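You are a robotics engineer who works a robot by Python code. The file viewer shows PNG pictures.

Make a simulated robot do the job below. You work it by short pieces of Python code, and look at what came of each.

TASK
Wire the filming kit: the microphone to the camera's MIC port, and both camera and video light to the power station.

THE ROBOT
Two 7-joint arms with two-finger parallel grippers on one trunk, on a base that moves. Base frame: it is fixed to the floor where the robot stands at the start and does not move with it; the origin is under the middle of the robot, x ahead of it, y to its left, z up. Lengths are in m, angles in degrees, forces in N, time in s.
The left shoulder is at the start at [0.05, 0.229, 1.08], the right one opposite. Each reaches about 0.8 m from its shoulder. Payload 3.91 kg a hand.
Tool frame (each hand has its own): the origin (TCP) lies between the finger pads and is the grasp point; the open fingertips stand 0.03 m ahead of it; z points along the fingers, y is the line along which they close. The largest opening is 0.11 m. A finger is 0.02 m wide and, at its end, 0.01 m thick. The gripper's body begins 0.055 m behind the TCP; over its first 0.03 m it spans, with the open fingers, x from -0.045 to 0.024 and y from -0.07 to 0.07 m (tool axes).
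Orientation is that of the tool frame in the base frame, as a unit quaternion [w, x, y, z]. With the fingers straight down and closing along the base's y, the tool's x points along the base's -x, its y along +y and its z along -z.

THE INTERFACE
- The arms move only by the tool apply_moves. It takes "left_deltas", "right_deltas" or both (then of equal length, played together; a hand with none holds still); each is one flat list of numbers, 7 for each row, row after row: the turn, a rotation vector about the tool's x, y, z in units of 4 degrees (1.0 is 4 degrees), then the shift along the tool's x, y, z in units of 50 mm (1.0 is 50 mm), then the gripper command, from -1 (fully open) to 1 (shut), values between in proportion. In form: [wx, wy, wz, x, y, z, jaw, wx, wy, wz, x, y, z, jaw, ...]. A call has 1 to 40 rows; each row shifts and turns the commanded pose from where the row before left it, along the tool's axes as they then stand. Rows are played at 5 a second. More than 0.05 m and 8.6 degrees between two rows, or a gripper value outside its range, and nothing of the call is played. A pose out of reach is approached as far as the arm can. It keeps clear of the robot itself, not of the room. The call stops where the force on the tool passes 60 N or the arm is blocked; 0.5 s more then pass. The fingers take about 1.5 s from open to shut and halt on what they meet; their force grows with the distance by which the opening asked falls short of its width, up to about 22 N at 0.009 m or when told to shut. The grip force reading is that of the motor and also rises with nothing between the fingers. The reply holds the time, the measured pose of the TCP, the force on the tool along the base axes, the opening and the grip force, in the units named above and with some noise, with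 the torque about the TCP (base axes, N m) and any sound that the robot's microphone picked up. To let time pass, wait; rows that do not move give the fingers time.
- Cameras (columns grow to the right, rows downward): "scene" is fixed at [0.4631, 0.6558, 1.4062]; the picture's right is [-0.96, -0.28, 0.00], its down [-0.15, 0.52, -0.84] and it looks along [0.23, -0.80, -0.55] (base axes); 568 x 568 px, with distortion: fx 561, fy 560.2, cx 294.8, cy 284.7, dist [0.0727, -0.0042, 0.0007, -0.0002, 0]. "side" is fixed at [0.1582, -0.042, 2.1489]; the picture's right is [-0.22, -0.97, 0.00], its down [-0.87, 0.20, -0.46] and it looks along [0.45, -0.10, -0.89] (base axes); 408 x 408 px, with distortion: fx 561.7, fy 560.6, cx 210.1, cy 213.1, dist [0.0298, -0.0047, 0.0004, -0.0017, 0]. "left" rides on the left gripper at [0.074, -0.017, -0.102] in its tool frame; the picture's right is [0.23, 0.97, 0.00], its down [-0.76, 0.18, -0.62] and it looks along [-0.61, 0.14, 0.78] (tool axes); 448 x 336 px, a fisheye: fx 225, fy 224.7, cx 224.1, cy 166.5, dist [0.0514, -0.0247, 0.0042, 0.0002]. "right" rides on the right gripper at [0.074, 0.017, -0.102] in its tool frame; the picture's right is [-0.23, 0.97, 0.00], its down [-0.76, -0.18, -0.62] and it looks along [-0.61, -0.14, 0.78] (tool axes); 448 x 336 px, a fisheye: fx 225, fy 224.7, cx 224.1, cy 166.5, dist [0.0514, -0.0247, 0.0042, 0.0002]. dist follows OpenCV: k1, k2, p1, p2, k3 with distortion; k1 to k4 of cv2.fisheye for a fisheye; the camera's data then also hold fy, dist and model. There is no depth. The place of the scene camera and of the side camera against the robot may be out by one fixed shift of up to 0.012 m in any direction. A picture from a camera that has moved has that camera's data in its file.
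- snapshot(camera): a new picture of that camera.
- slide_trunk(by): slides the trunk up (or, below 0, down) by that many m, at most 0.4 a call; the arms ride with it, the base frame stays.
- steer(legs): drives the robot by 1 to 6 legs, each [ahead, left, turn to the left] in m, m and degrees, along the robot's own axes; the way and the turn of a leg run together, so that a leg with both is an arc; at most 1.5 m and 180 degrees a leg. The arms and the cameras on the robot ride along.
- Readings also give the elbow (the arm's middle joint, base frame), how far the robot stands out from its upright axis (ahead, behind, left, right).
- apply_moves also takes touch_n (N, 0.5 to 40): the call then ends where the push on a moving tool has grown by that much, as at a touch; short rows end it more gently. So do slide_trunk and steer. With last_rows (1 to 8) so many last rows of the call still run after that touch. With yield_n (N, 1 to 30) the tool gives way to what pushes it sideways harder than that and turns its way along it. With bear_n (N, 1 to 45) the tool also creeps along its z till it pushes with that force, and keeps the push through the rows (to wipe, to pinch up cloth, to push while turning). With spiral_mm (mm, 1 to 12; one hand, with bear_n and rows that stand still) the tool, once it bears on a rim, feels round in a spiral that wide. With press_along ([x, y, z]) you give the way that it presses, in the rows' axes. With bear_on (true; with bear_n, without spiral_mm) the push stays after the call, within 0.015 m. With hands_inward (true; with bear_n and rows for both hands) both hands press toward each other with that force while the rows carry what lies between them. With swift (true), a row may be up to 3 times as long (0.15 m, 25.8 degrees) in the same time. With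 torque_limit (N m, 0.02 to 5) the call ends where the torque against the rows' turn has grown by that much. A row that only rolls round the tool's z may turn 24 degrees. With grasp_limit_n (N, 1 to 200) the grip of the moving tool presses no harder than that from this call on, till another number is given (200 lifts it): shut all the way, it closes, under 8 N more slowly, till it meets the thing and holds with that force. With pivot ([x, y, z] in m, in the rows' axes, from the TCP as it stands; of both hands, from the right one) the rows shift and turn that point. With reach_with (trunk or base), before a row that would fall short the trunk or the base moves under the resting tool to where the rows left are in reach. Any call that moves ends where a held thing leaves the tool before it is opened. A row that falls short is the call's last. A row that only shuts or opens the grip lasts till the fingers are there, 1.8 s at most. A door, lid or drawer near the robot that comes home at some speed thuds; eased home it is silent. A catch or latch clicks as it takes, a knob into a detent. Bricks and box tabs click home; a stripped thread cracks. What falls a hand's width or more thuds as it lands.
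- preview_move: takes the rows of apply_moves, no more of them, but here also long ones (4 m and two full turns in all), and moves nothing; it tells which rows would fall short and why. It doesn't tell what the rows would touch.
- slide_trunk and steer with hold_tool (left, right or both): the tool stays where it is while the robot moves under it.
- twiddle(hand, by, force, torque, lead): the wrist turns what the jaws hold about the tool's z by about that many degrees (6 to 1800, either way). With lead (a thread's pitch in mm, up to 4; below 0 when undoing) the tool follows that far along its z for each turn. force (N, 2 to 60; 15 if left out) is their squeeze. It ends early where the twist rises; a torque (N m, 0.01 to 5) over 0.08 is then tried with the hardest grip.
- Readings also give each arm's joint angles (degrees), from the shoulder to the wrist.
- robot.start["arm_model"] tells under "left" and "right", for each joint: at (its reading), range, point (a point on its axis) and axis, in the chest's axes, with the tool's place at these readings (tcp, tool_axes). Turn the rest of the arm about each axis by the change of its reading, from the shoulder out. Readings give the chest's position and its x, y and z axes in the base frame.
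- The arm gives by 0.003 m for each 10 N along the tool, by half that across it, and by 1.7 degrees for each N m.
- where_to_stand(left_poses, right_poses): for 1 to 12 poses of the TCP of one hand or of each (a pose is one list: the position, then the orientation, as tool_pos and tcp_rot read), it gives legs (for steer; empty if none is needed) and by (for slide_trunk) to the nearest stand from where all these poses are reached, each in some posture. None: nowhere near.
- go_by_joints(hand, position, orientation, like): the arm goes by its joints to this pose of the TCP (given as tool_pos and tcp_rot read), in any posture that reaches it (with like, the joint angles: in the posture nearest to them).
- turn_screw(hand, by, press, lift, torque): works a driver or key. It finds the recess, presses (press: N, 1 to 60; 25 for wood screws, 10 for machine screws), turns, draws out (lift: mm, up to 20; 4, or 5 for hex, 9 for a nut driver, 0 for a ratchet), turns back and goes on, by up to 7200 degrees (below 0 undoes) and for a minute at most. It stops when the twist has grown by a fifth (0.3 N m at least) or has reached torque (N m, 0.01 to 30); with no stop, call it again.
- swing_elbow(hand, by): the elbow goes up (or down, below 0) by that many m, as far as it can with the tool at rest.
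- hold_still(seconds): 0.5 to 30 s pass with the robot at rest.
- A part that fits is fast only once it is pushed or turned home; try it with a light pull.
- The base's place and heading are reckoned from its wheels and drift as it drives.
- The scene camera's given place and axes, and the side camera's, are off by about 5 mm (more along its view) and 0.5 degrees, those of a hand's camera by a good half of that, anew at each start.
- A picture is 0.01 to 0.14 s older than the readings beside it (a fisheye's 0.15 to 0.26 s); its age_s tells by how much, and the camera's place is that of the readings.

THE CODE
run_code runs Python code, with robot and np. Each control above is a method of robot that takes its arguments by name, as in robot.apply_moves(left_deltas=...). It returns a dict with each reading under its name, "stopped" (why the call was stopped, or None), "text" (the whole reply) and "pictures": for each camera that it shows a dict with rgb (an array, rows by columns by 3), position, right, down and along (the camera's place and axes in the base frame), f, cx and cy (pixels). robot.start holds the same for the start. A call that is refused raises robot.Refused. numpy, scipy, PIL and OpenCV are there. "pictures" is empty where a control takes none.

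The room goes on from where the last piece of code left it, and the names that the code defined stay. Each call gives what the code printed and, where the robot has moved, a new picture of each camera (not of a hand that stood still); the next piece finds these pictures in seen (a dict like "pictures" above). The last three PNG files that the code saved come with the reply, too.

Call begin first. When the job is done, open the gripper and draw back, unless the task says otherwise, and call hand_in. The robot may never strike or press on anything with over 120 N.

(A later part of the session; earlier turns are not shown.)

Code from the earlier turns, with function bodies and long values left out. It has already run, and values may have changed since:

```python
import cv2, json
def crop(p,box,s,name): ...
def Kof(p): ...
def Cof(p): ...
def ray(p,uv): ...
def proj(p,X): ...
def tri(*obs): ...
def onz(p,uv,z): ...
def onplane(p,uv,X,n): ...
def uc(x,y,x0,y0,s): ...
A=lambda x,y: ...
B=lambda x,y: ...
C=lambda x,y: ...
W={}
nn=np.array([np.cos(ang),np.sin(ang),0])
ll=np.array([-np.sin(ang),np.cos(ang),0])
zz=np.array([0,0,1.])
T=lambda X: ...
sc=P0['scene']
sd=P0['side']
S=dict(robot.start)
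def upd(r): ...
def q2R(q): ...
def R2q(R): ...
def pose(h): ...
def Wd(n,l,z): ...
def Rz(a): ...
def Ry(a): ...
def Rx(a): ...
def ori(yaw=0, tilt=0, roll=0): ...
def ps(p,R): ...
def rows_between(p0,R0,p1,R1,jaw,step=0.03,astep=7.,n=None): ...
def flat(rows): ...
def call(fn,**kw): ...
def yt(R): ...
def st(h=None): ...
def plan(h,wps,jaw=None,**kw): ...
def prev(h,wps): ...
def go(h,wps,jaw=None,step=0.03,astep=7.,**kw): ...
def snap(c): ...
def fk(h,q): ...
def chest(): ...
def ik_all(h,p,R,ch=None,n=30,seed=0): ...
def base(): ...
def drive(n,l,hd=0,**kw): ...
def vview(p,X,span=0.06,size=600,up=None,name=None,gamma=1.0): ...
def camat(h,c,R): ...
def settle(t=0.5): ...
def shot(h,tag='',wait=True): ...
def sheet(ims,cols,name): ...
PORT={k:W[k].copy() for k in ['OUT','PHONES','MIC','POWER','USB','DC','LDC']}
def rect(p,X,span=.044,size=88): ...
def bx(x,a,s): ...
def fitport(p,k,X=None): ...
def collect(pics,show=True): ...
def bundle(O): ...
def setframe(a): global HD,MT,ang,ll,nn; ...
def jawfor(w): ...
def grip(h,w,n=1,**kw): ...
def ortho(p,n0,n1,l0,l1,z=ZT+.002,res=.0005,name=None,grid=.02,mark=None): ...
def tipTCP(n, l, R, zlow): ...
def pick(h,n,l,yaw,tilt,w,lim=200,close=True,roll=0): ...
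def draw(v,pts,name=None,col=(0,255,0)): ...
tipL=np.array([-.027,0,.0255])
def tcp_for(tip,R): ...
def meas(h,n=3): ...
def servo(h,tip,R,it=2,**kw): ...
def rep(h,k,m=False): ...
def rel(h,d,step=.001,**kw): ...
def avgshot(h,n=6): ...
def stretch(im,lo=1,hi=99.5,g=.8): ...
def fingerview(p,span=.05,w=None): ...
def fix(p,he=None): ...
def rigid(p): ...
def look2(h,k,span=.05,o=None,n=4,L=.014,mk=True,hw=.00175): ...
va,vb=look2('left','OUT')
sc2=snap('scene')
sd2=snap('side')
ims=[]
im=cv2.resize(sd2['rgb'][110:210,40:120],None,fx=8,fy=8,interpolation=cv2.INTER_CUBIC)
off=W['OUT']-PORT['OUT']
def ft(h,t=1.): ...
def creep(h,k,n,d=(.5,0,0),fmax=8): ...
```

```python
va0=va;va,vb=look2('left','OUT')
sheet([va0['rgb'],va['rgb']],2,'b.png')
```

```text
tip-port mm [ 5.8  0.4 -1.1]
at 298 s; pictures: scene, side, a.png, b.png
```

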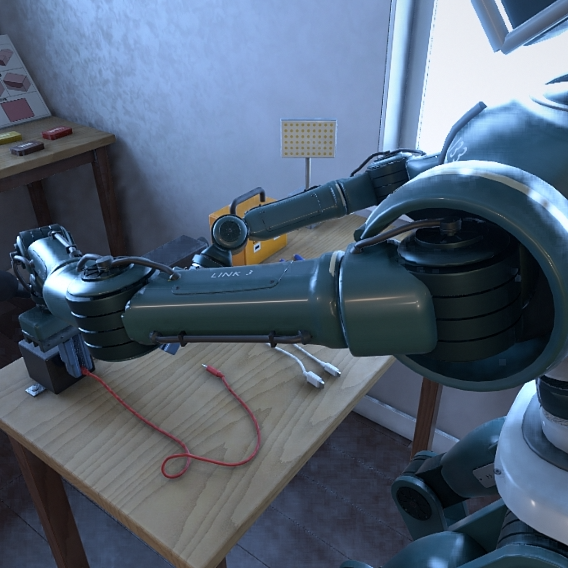

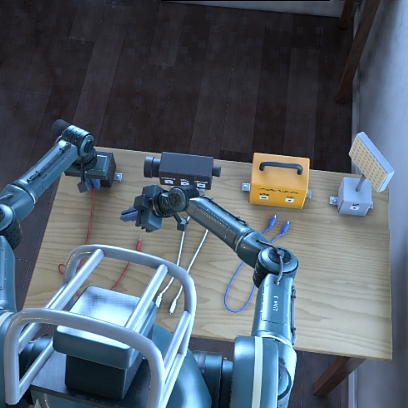

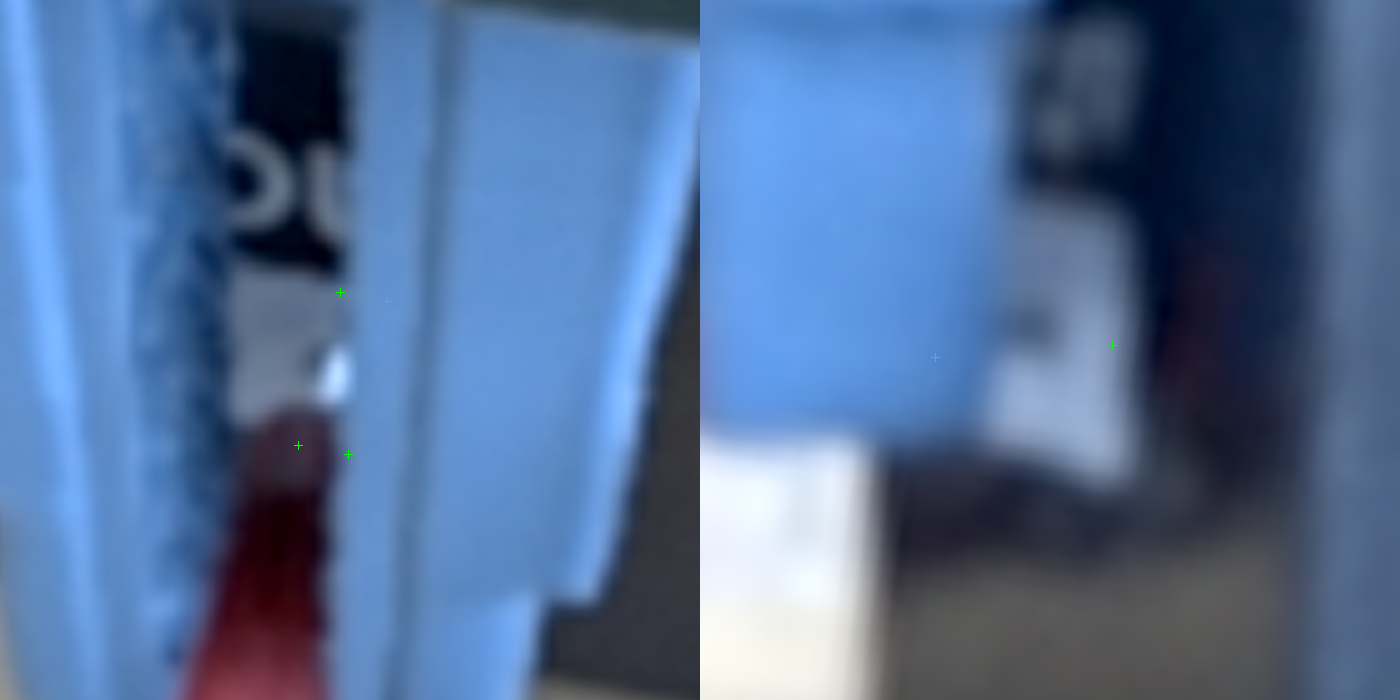

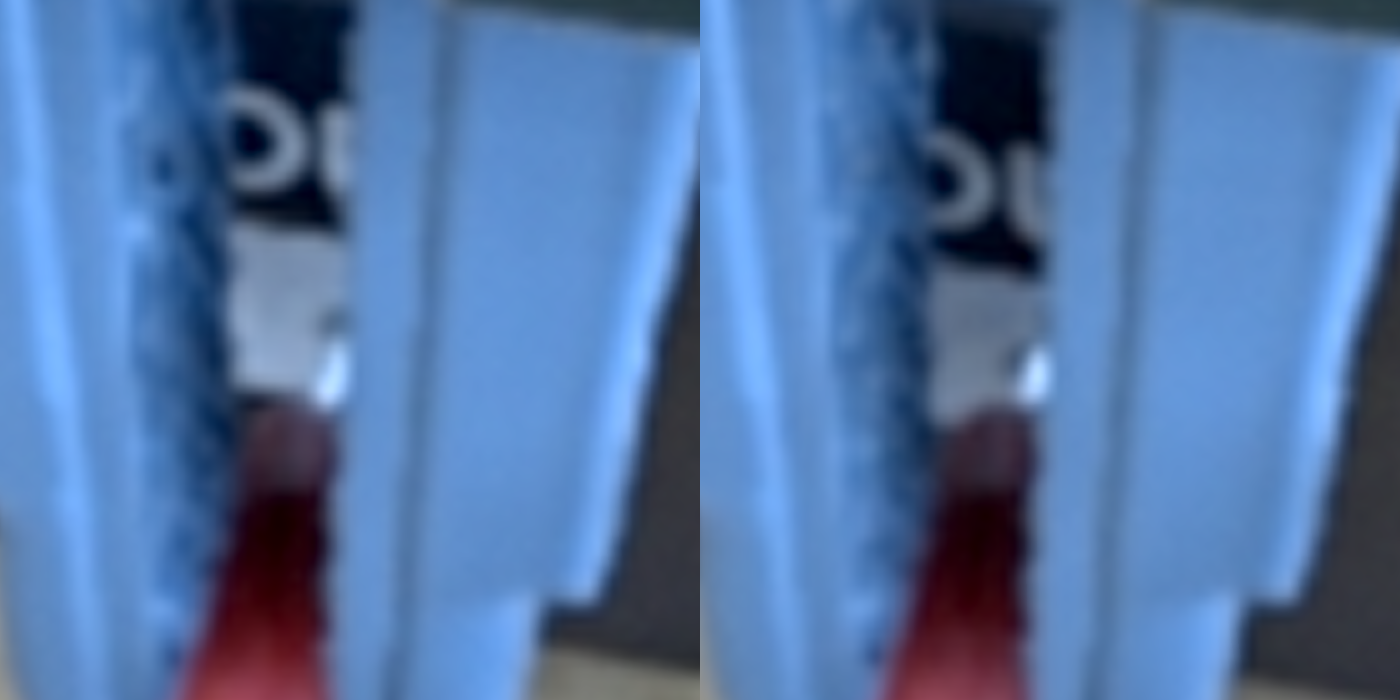

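```python
p,R=pose('left');tip=p+R@tipL
grip('left',.022);settle()
R2=ori(0,22);gp=tip-nn*(.014+.0165);p2=gp-R2@np.array([0,0,.019])+[0,0,.0005]
go('left',[(p2,R2)],step=.004,astep=3,touch_n=3);st('left')
a=shot('left');p,R=pose('left');v=vview(fix(rigid(a)),gp,.06,700);v['rgb']=stretch(v['rgb'])
b=shot('right');vb=vview(fix(b),gp,.08,700,up=zz);vb['rgb']=stretch(vb['rgb'])
sheet([draw(v,[p+R@np.array([x,0,.019-x*np.tan(np.radians(22))]) for x in(-.015,0,.015)]),vb['rgb']],2,'a.png')
```

```text
left T [0.8671 0.4279 0.8195] yaw/tilt/roll [-0.3 22.2 -0.1] F [ 0.   0.  -0.1] w 0.022 gf 0.1 q [72.1, 38.8, -91.5, 76.5, 63.3, -57.6, 44.4] elb [0.554 0.588 1.081]
at 302 s; pictures: scene, left, side, a.png
```

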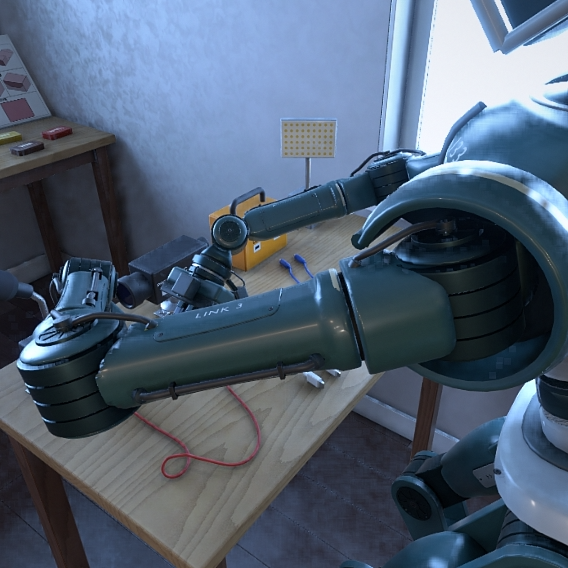

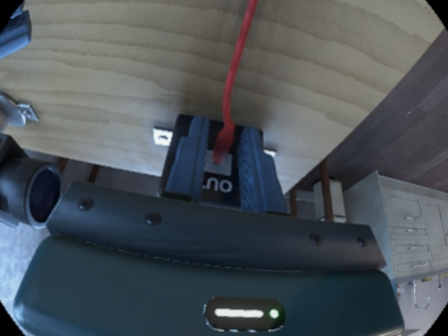

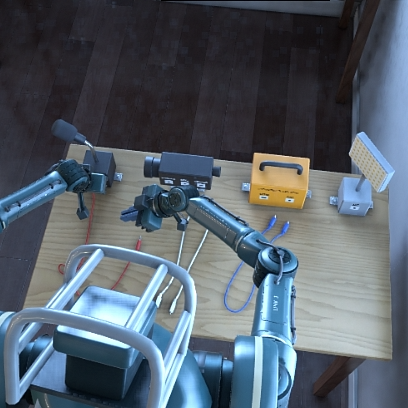

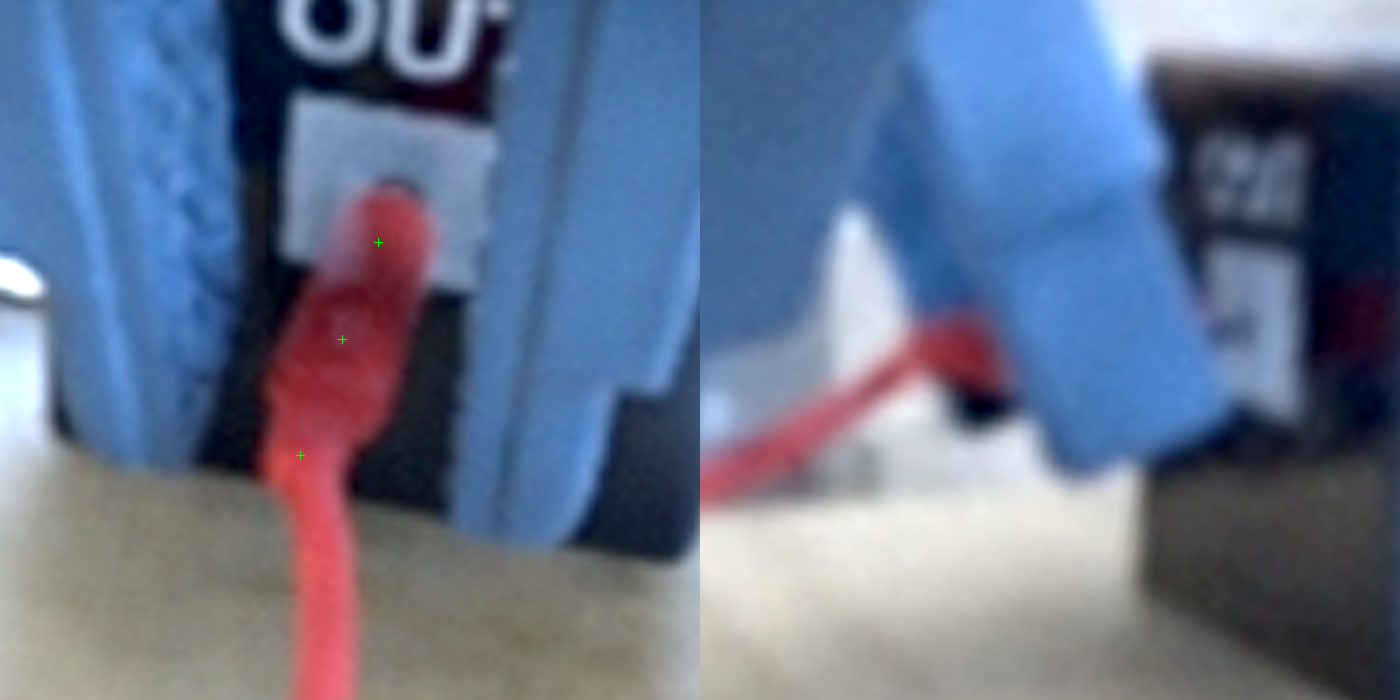

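```python
tipL=R.T@(tip-p);axL=R.T@nn
grip('left',0,grasp_limit_n=200);print(ft('left'),S['left_grip_width'],S['left_gripper_force'])
creep('left','OUT',9,d=(1.5,0,0),fmax=11)
```

```text
(array([0.0223, 0.2225, 0.4   ]), array([ 0.0352, -0.008 , -0.02  ])) 0.0088 21.4
0 [ 7.   0.8 -1.4] F [-4.5  0.   2. ] Q [ 0.01 -0.05 -0.01] 0.0088 []
1 [ 7.1  0.8 -1.5] F [-5.3 -1.   1.3] Q [-0.    0.04 -0.05] 0.0088 []
2 [ 7.3 -0.3 -2.4] F [-6.9 -0.2  2.2] Q [0.   0.   0.03] 0.0088 []
3 [ 8.9  0.2 -1.5] F [-11.1   0.6   2.8] Q [0.02 0.05 0.03] 0.0088 []
at 310 s; pictures: scene, left, side
```

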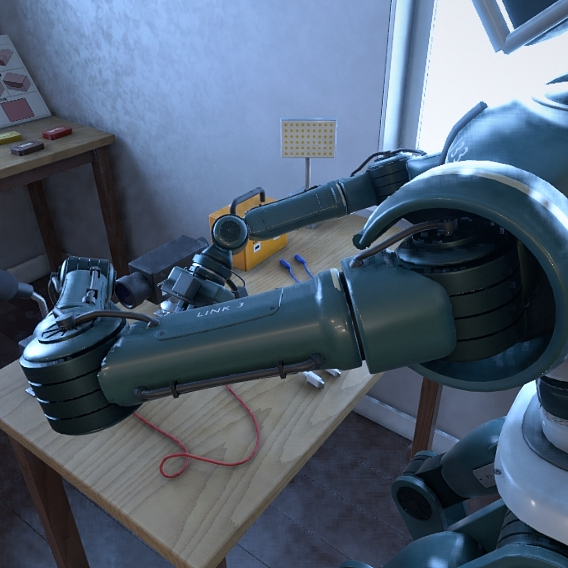

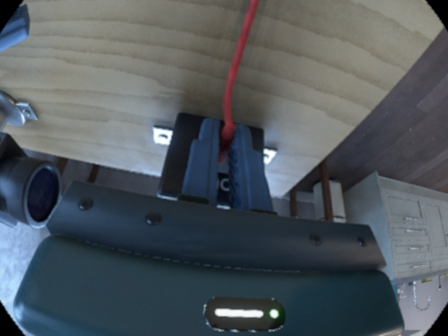

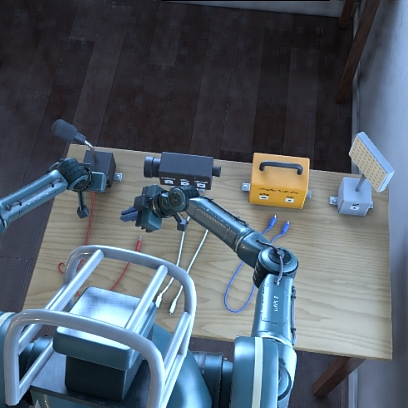

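```python
creep('left','OUT',1,d=(1.0,0,.6),fmax=20)
creep('left','OUT',4,d=(1.5,0,0),fmax=17)
va,vb=look2('left','OUT',span=.06)
```

```text
0 [ 9.1  0.1 -1.5] F [-11.1   0.2   1.2] Q [-0.    0.15  0.03] 0.0088 []
0 [11.4 -0.  -1.1] F [-8.6 -0.6  2.6] Q [-0.03  0.1  -0.02] 0.0088 []
1 [12.4  1.2 -1.6] F [-8.4 -0.3  2.3] Q [-0.    0.12 -0.03] 0.0088 ['heard: snap']
2 [14.6 -0.5 -2.5] F [-12.5   1.    1.9] Q [-0.04  0.17  0.  ] 0.0088 []
3 [14.6 -0.5 -2.5] F [-15.6   1.    2.7] Q [0.   0.18 0.06] 0.0088 []
tip-port mm [14.6 -0.5 -2.5]
at 320 s; pictures: scene, left, side, a.png
```

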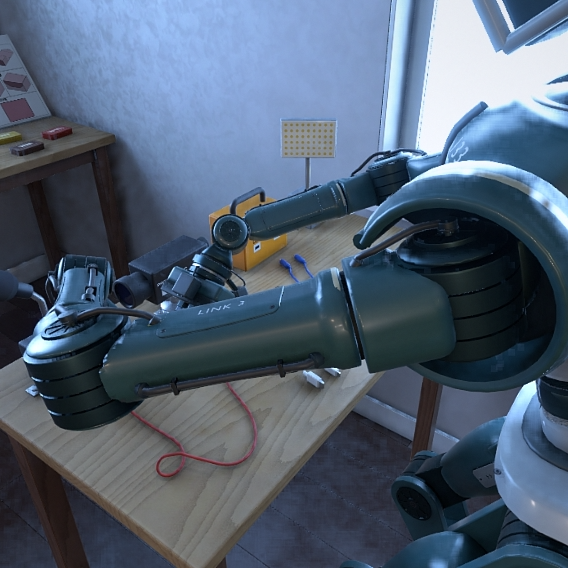

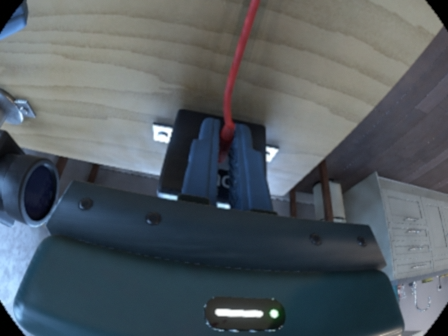

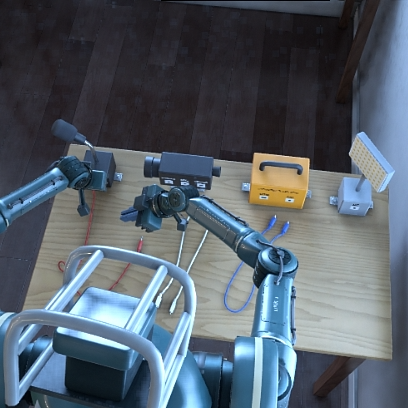

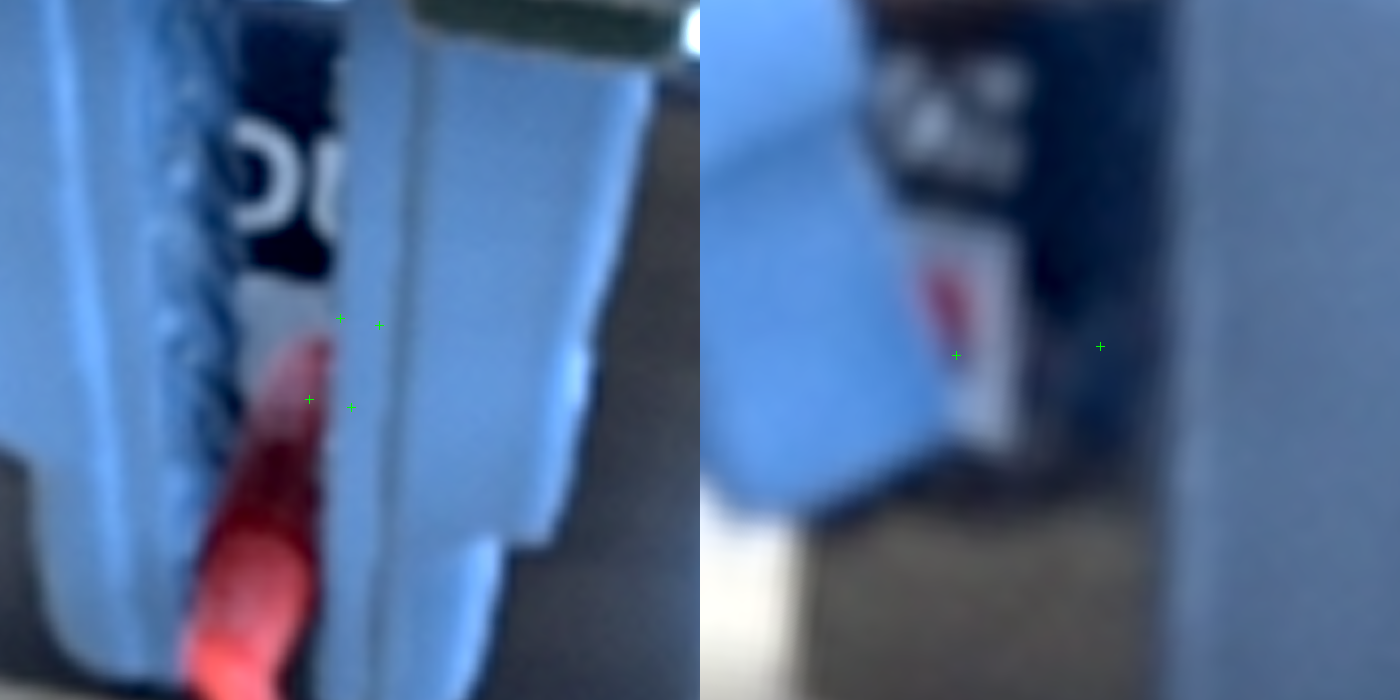

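```python
for i in range(6):
    creep('left','OUT',1,d=(-.8,0,.3))
    if T(np.array(S['left_wrist_force']))[0]>2.0: break
```

```text
0 [14.6 -0.5 -2.5] F [-13.4  -0.8   2.5] Q [0.02 0.18 0.02] 0.0088 []
0 [14.6 -0.5 -2.5] F [-10.9  -0.1   2.6] Q [0.04 0.15 0.04] 0.0088 []
0 [14.6 -0.6 -2.5] F [-9.4  0.4  0.5] Q [-0.02  0.2  -0.01] 0.0088 []
0 [14.5 -0.6 -2.5] F [-8.   0.7  0.6] Q [0.   0.16 0.02] 0.0088 []
0 [14.6 -0.5 -2.5] F [-3.3 -0.4 -1.7] Q [0.02 0.15 0.  ] 0.0088 []
0 [14.6 -0.5 -2.5] F [-4.  -0.4 -1.1] Q [-0.05  0.14 -0.01] 0.0088 []
at 328 s; pictures: scene, side
```

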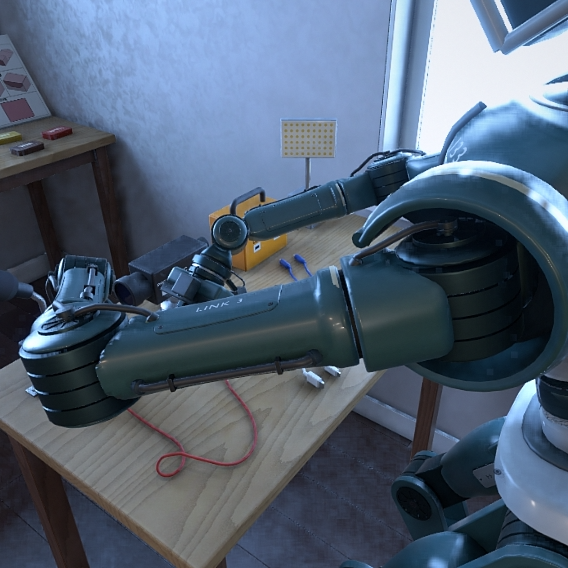

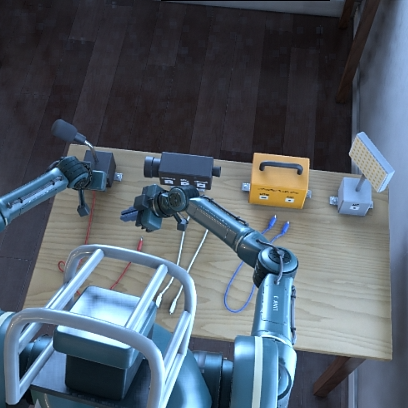

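```python
for i in range(5):
    creep('left','OUT',1,d=(-.7,0,0))
    if T(np.array(S['left_wrist_force']))[0]>1.6: break
creep('left','OUT',1,d=(3.5,0,0));creep('left','OUT',1,d=(-2.5,0,0))
grip('left',.03);settle()
p,R=pose('left');go('left',[(p+Wd(-.015,0,.045),R)],step=.01);grip('left',.11)
p,R=pose('right');go('right',[(p+Wd(.0,0,0),ori(100,50))])
b=avgshot('right');vb=vview(fix(b),PORT['OUT']-nn*.015,.08,700,up=zz);vb['rgb']=stretch(vb['rgb'])
a=avgshot('left');v=vview(fix(a),PORT['OUT']-nn*.015,.08,700);v['rgb']=stretch(v['rgb'])
pts=[PORT['OUT']-nn*s for s in(0,.026,.036)]
sheet([draw(v,pts),draw(vb,pts)],2,'a.png')
```

```text
0 [14.5 -0.4 -2.5] F [-2.6 -2.3 -3.7] Q [-0.02  0.2  -0.06] 0.0088 []
0 [14.5 -0.4 -2.5] F [-1.1 -0.2 -5.8] Q [-0.    0.2  -0.02] 0.0088 []
0 [14.6 -0.5 -2.5] F [-0.9 -0.9 -5.1] Q [ 0.02  0.18 -0.02] 0.0088 []
0 [14.5 -0.6 -2.4] F [ 2.8 -0.8 -7.2] Q [ 0.    0.19 -0.03] 0.0088 []
0 [14.5 -0.6 -2.3] F [-7.  -0.4 -3.8] Q [-0.02  0.23 -0.01] 0.0088 []
0 [14.6 -0.5 -2.3] F [ 0.2 -1.  -4.4] Q [-0.02  0.17 -0.06] 0.0088 []
at 343 s; pictures: scene, right, left, side, a.png
```

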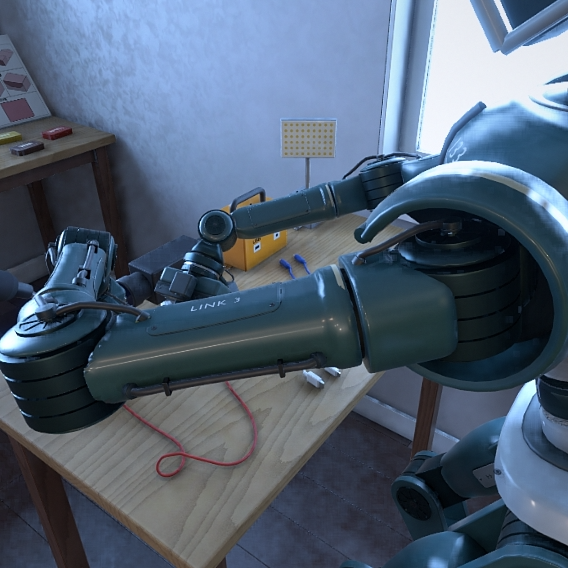

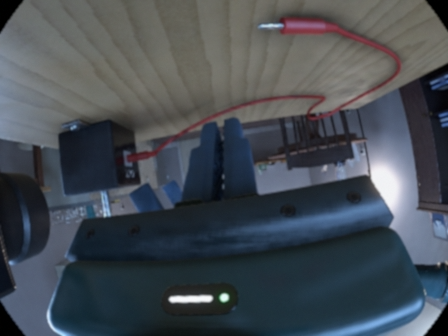

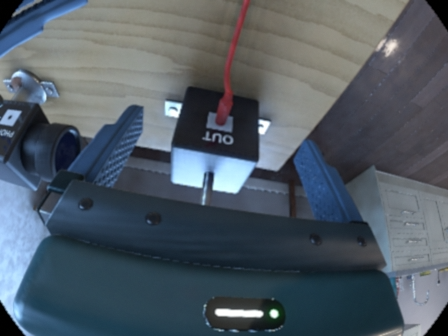

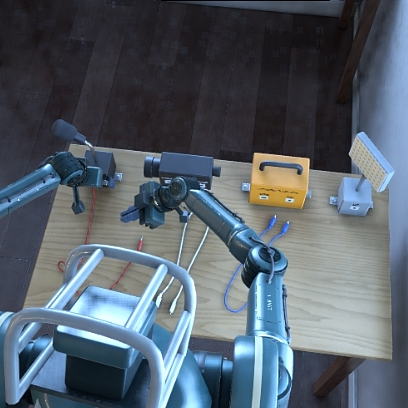

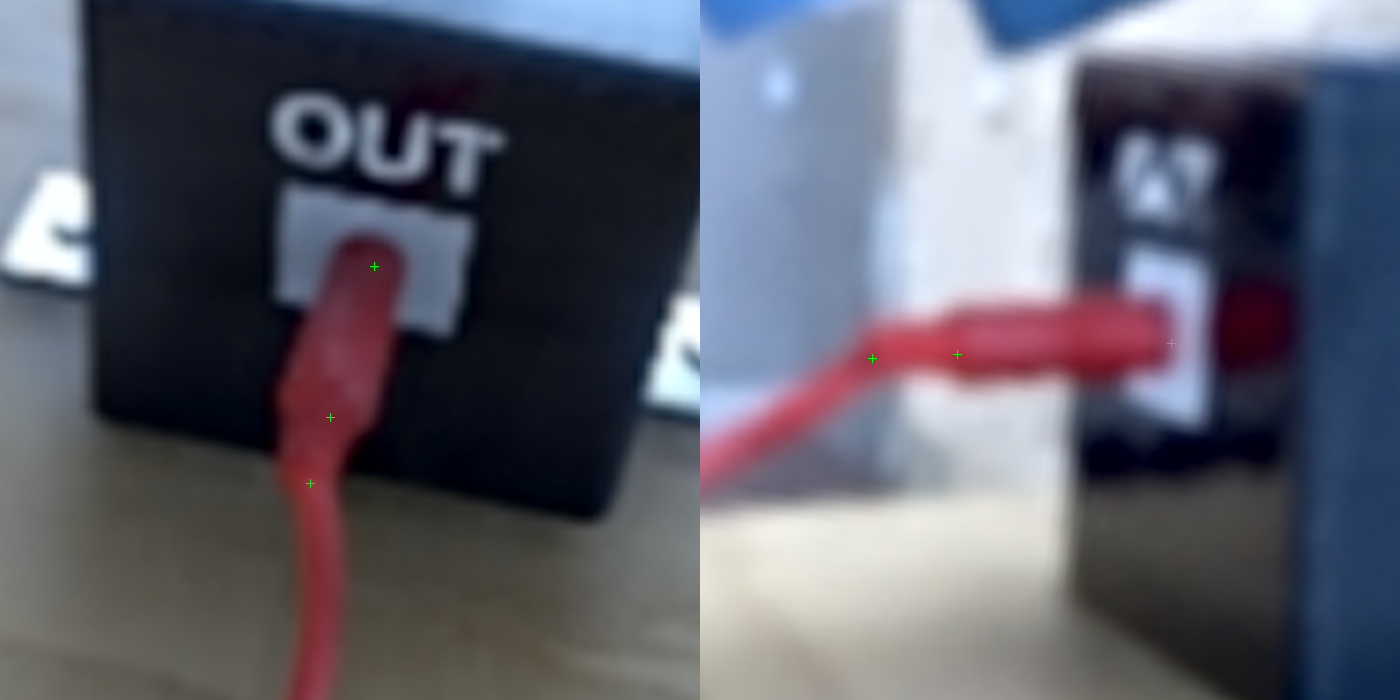

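```python
wp=[(Wd(.75,.15,.92),ori(60,35)),(Wd(.70,-.03,.97),ori(10,20))];print(prev('right',wp));go('right',wp);st('right')
wp=[(Wd(.78,.43,.92),ori(-20,15)),(Wd(.58,.42,.90),ori(-110,5))];t=prev('left',wp);print(t)
if t.startswith('every'):
    go('left',wp);st('left');a=shot('left');crop(stretch(a['rgb'][::-1,::-1]),(0,0,448,336),3,'a.png')
```

```text
every row is in reach
right T [ 0.6999 -0.028   0.9704] yaw/tilt/roll [ 9.8 19.8 -0. ] F [ 0.2 -0.   0.1] w 0.0036 gf 0.1 q [89.3, 61.0, -92.3, 127.1, 70.8, -77.5, 59.8] elb [ 0.503 -0.307  1.16 ]
every row is in reach
left T [0.5792 0.4179 0.8984] yaw/tilt/roll [-110.1    5.     0.2] F [-1.3  1.1  0. ] w 0.1102 gf 0.0 q [83.6, 69.2, -99.7, 133.9, 80.7, -76.7, -46.0] elb [0.442 0.692 1.143]
at 351 s; pictures: scene, right, left, side, a.png
```

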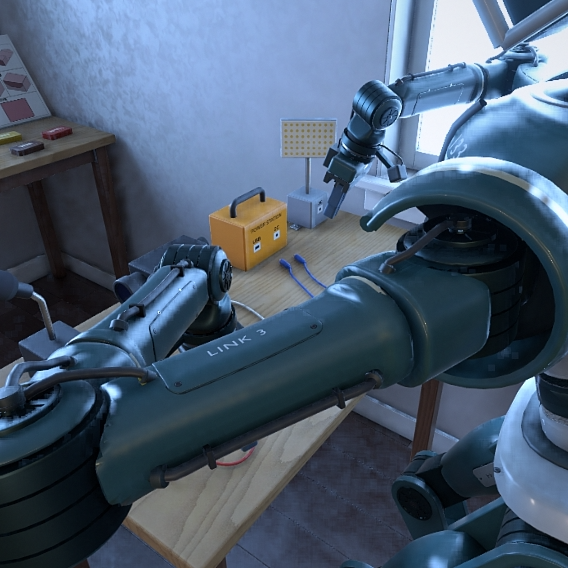

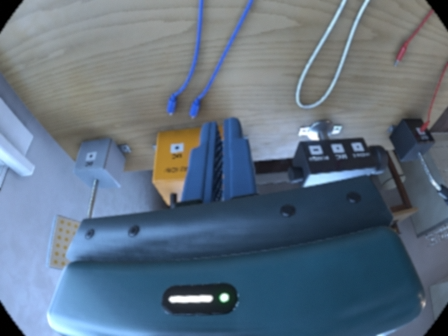

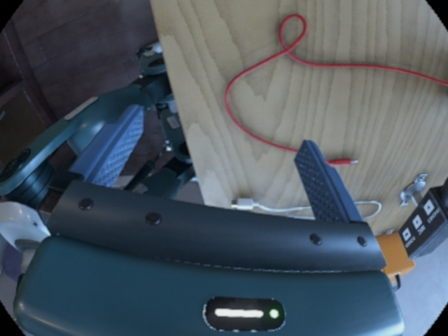

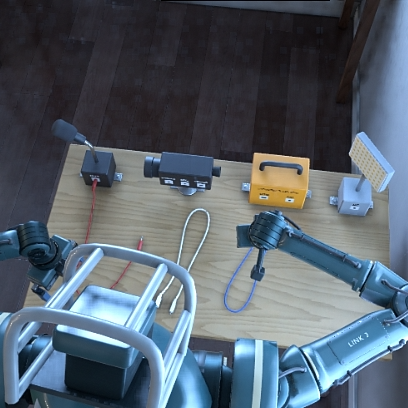

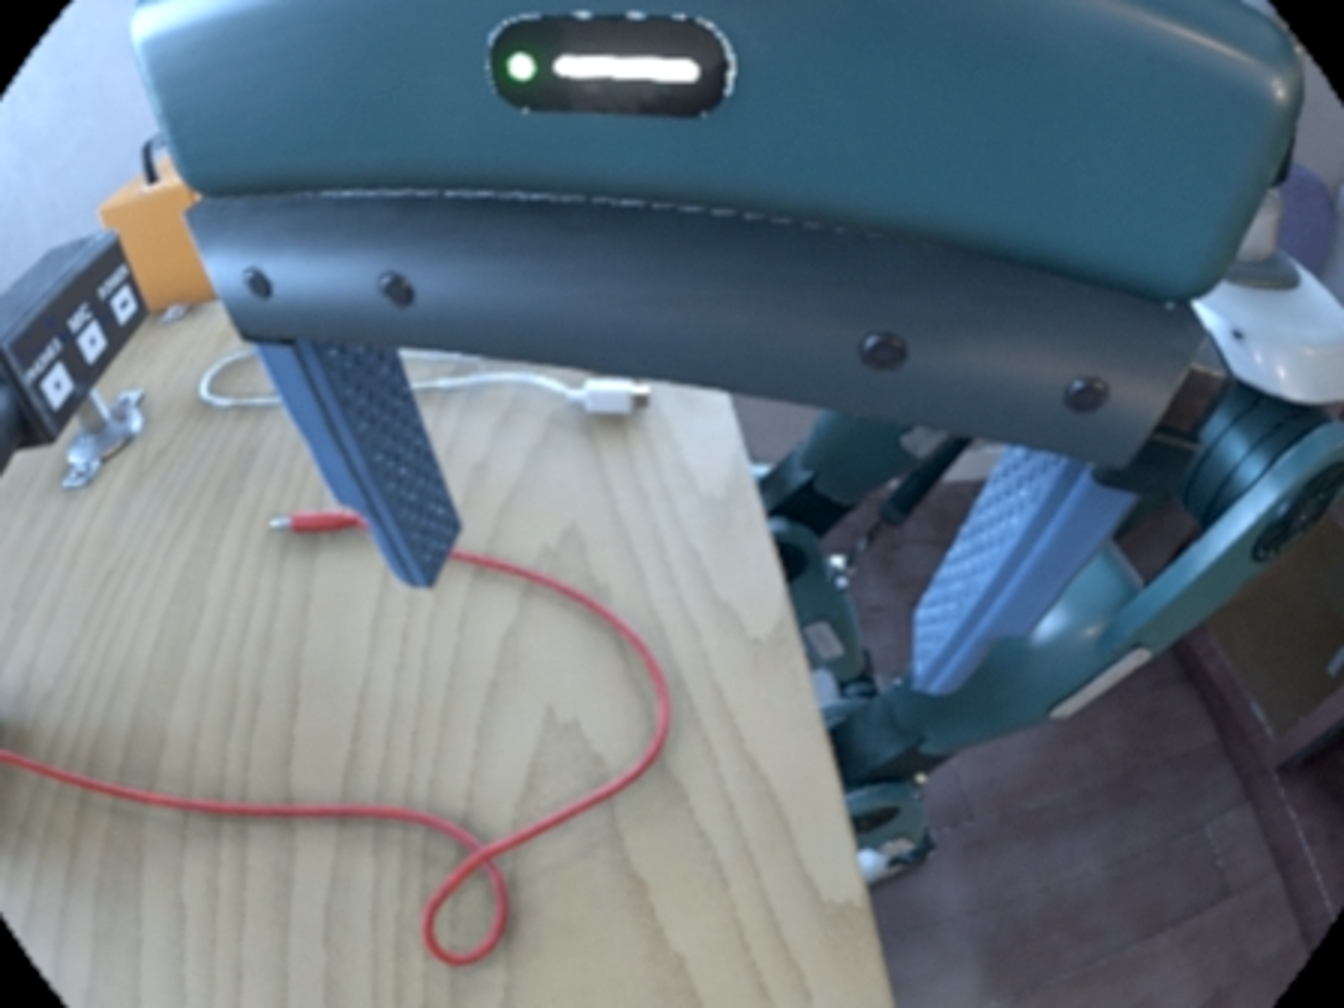

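```python
f=fix(a)
def un(x,y,s=3): return (447-((x+.5)/s-.5),335-((y+.5)/s-.5))
for xy in [(1190,490),(1110,545),(1020,630),(890,690),(835,705)]:
    print('L',T(onplane(f,un(*xy),Wd(0,.29,0),ll)).round(3))
for xy in [(830,412),(790,455),(760,480)]:
    print('R',T(onplane(f,un(*xy),Wd(0,.06,0),ll)).round(3))
```

```text
L [0.217 0.29  0.746]
L [0.264 0.29  0.698]
L [0.297 0.29  0.606]
L [0.387 0.29  0.544]
L [0.429 0.29  0.533]
R [0.387 0.06  0.631]
R [0.417 0.06  0.582]
R [0.442 0.06  0.552]
at 351 s; pictures: none, as the robot has not moved
```

```python
go('left',[(Wd(.64,.36,.93),ori(-20,5))])
r=call('steer',legs=[[0.06,0,0]],touch_n=6);print(T(np.array(S['chest position'])),S['robot x, y, heading'])
go('right',[(Wd(.68,-.10,.99),ori(10,20))])
wp=[(Wd(.80,.15,.87),ori(0,10))];print(prev('left',wp));go('left',wp);st()
a=shot('left');ortho(a,.70,.92,.04,.30,res=.00025,name='a.png');
for k in('PHONES','MIC','POWER','USB'):
    f=fitport(fix(a),k)
    if f: print(k,f['q'].round(1),round(f['rms'],3))
```

```text
[0.3361 0.1772 1.1605] [0.3775, 0.0464, -19.6]
every row is in reach
left T [0.7981 0.1487 0.8708] yaw/tilt/roll [-0.1  9.7  0.3] F [-0.7  0.7 -1.3] w 0.1102 gf 0.0 q [77.2, 7.5, -92.4, 85.2, 67.9, -83.1, 78.1] elb [0.678 0.436 1.091]
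right T [ 0.681  -0.1003  0.9897] yaw/tilt/roll [10. 20.  0.] F [-0.7 -0.1  0.4] w 0.0036 gf 0.1 q [91.8, 85.2, -89.4, 142.2, 76.7, -78.1, 49.7] elb [ 0.443 -0.358  1.162]
PHONES [ -0.7   1.8  56.  154.3 135.4   1.    1.3  11.3   7.4] 0.084
MIC [ -0.7   1.9  58.1 149.5 144.5   0.9   1.3  11.1   7.3] 0.086
POWER [ -0.6   1.6  57.8 167.  176.9   0.9   1.4  11.2   7.5] 0.125
USB [  0.1   0.3  60.8 183.2 217.1   1.8   1.5  11.4   9.4] 0.05
at 359 s; pictures: scene, right, left, side, a.png
```

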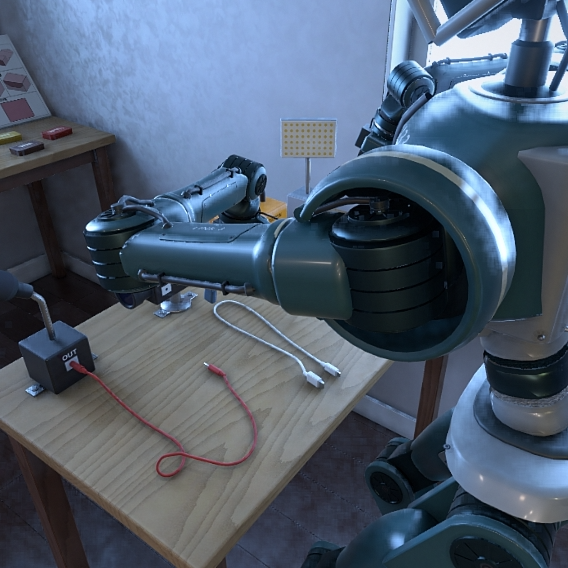

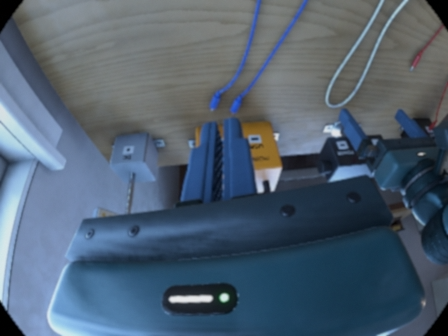

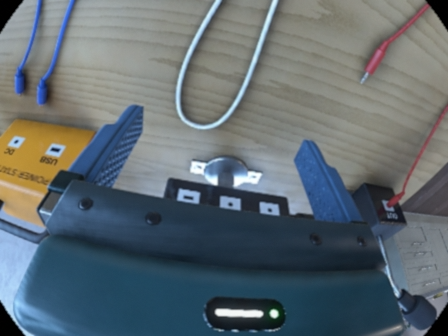

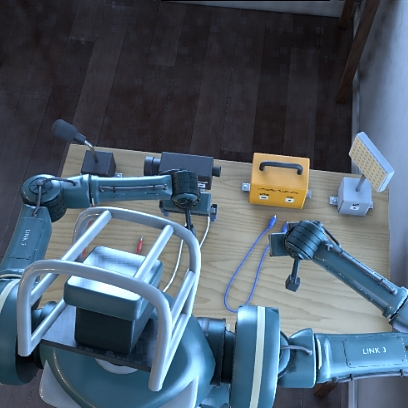

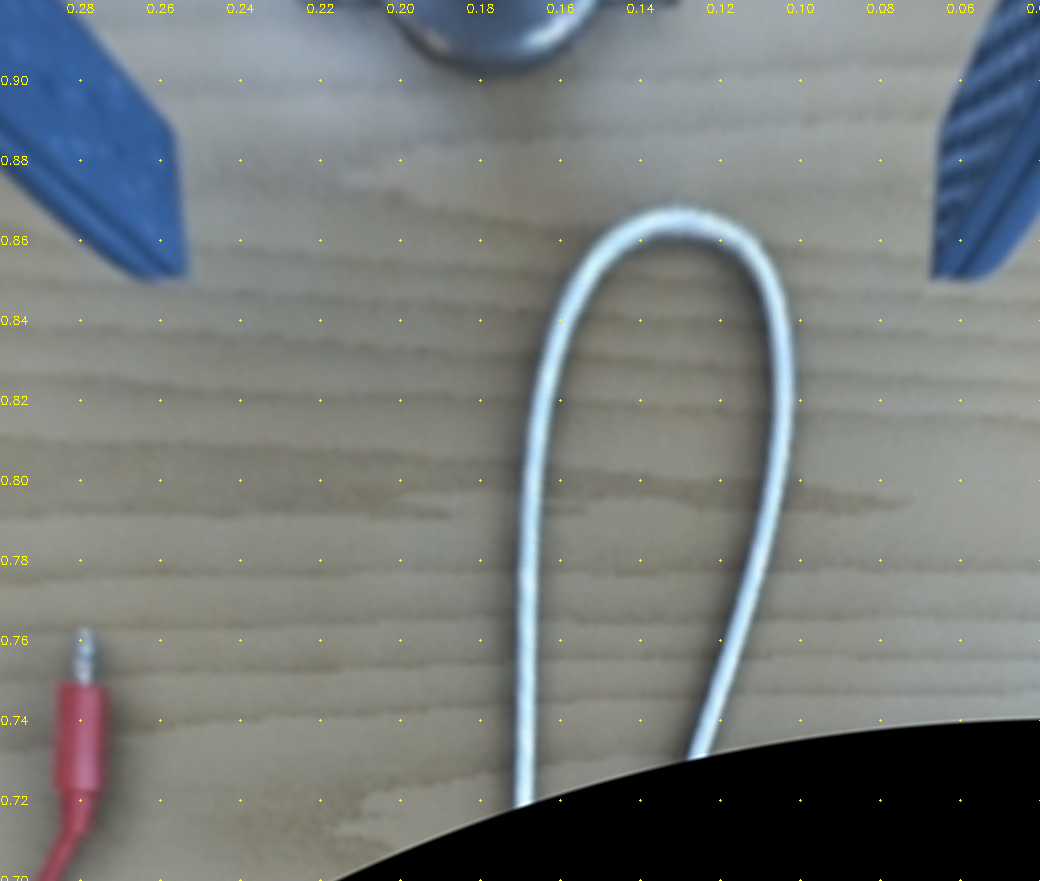

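```python
go('right',[(Wd(.78,-.12,.97),ori(10,25))]);st('right')
r=call('swing_elbow',hand='right',by=-0.12);st('right');print(S['stands out'])
G=np.array([.838,.1052])
wp=[(Wd(*G,.82),ori(6,0))]
path=[(Wd(*G,.79),None),(Wd(.81,.11,.95),None),(Wd(.72,.13,1.12),None),(Wd(.70,.12,1.19),None),(Wd(.74,.08,1.19),ori(-90,0)),(Wd(.83,.05,1.18),None),(Wd(.65,.07,1.08),None),(Wd(.56,.10,.795),None)]
print(prev('left',wp+path))
```

```text
right T [ 0.7778 -0.119   0.9694] yaw/tilt/roll [10.2 24.8  0.1] F [ 0.3 -0.3  0.6] w 0.0036 gf 0.1 q [87.2, 76.7, -91.2, 123.8, 71.1, -67.8, 41.8] elb [ 0.487 -0.345  1.158]
right T [ 0.7778 -0.1194  0.9715] yaw/tilt/roll [10.2 25.   0.1] F [-0.9 -0.   0. ] w 0.0036 gf 0.2 q [30.5, 62.8, -23.3, 123.9, 61.6, -89.7, 32.2] elb [ 0.485 -0.32   1.041]
[0.497, 0.295, 0.306, 0.575]
left hand would fall short: row 13 (row 13: the arm would meet the robot's body; short by 0.015 m and 0.0 degrees; another posture of the arm reaches the last pose; with reach_with the robot looks for a place from which the rows are in reach)
at 363 s; pictures: scene, right, side
```

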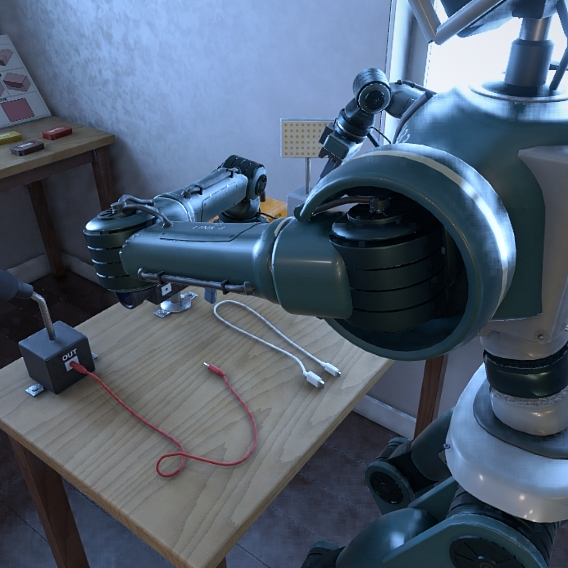

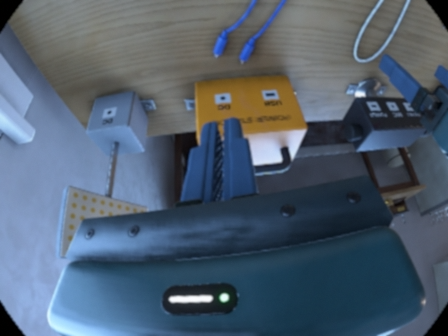

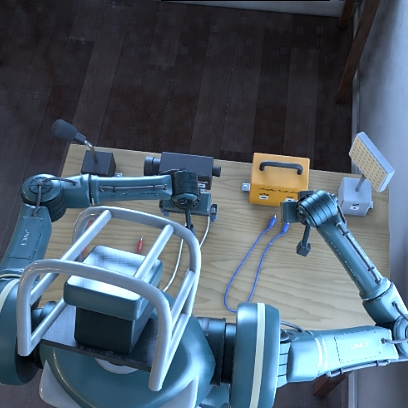

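```python
ok=pick('left',G[0],G[1],6,0,.02,lim=10)
if ok:
    go('left',[(Wd(.825,.105,.86),None),(Wd(.79,.11,.97),None),(Wd(.72,.12,1.10),None),(Wd(.69,.12,1.19),None)],step=.012);settle(2);st('left')
    a=shot('left');crop(a['rgb'][::-1,::-1],(100,100,348,336),3.5,'a.png')
```

```text
STOPPED: stopped in row 16 (left hand): the force on the tool changed by as much as was asked; the commanded pose now lies on the row's line, as far along as the tool got
low corner over table mm 0.3 xy err [2.  0.2 0.3]
left T [0.8399 0.1062 0.7902] yaw/tilt/roll [ 6.4  0.3 -0.2] F [ 0.1 -0.1  1. ] w 0.0033 gf 11.2 q [68.7, -10.3, -90.6, 45.3, 72.3, -77.4, 62.9] elb [0.663 0.337 1.053]
left T [0.6881 0.1184 1.1896] yaw/tilt/roll [6.5 0.2 0. ] F [ 0.1  0.  -0.4] w 0.0033 gf 11.8 q [117.9, 2.4, -80.6, 84.5, 117.2, -102.1, 92.6] elb [0.655 0.407 1.307]
at 383 s; pictures: scene, left, side, a.png
```

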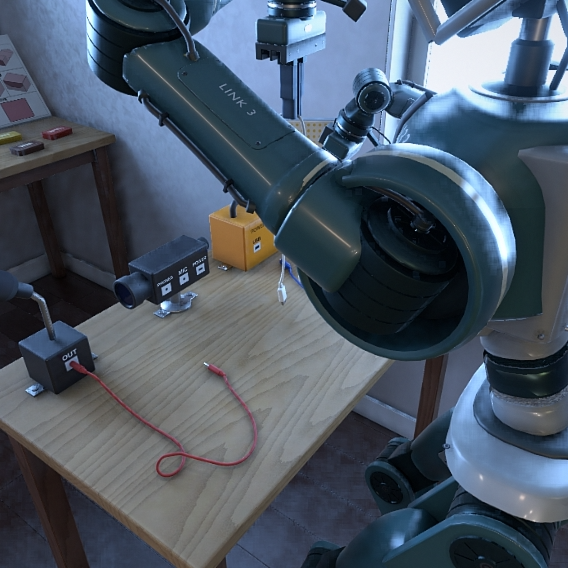

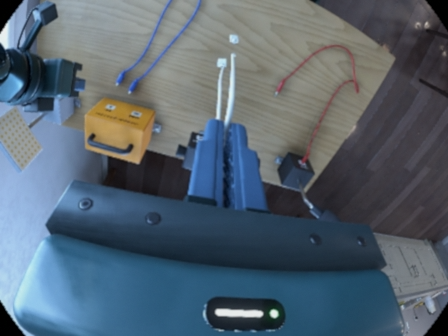

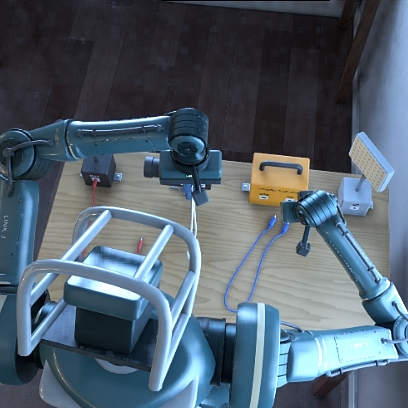

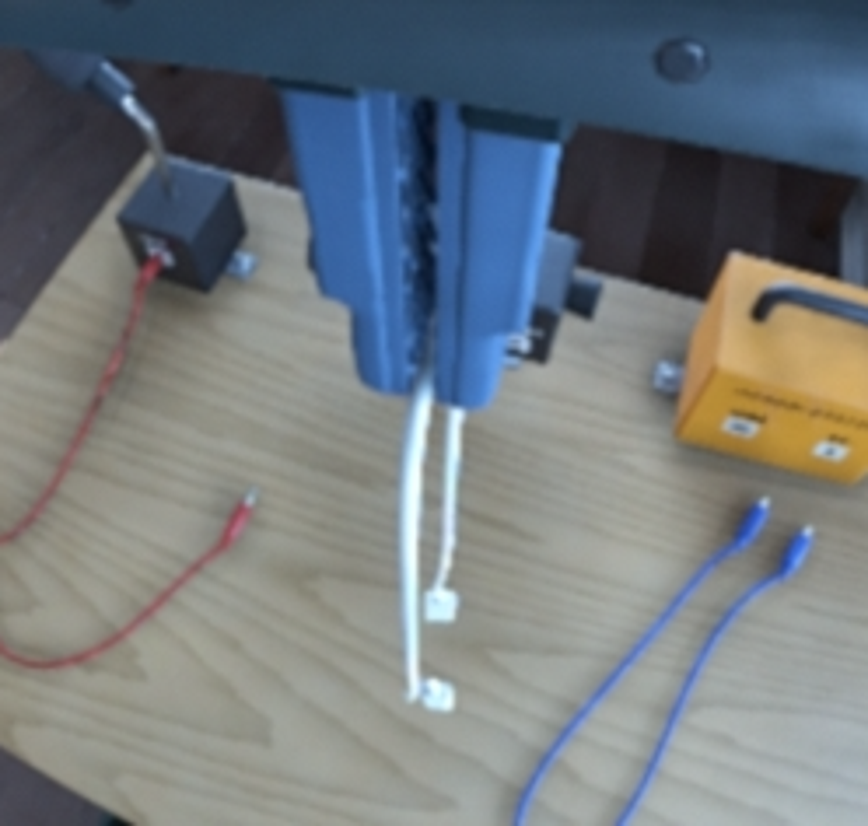

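```python
wp=[(Wd(.74,.10,1.19),ori(-50,0)),(Wd(.825,.07,1.18),None)]
t=prev('left',wp);print(t)
if t.startswith('every'):
    go('left',wp,step=.008,astep=3);settle(2);st('left')
    a=shot('left');ims=[ortho(a,.68,.94,-.04,.2)]
    go('left',[(Wd(.82,.07,1.16),None),(Wd(.80,.07,1.135),None),(Wd(.78,.07,1.10),None)],step=.006)
    a=shot('left');ims.append(ortho(a,.68,.94,-.04,.2));sheet(ims,2,'a.png')
```

```text
every row is in reach
left T [0.827  0.0689 1.179 ] yaw/tilt/roll [-49.9   0.    0.2] F [1.1 0.3 0.2] w 0.0039 gf 11.1 q [114.2, -21.1, -86.2, 29.7, 106.0, -106.8, 2.8] elb [0.638 0.283 1.281]
at 402 s; pictures: scene, left, side, a.png
```

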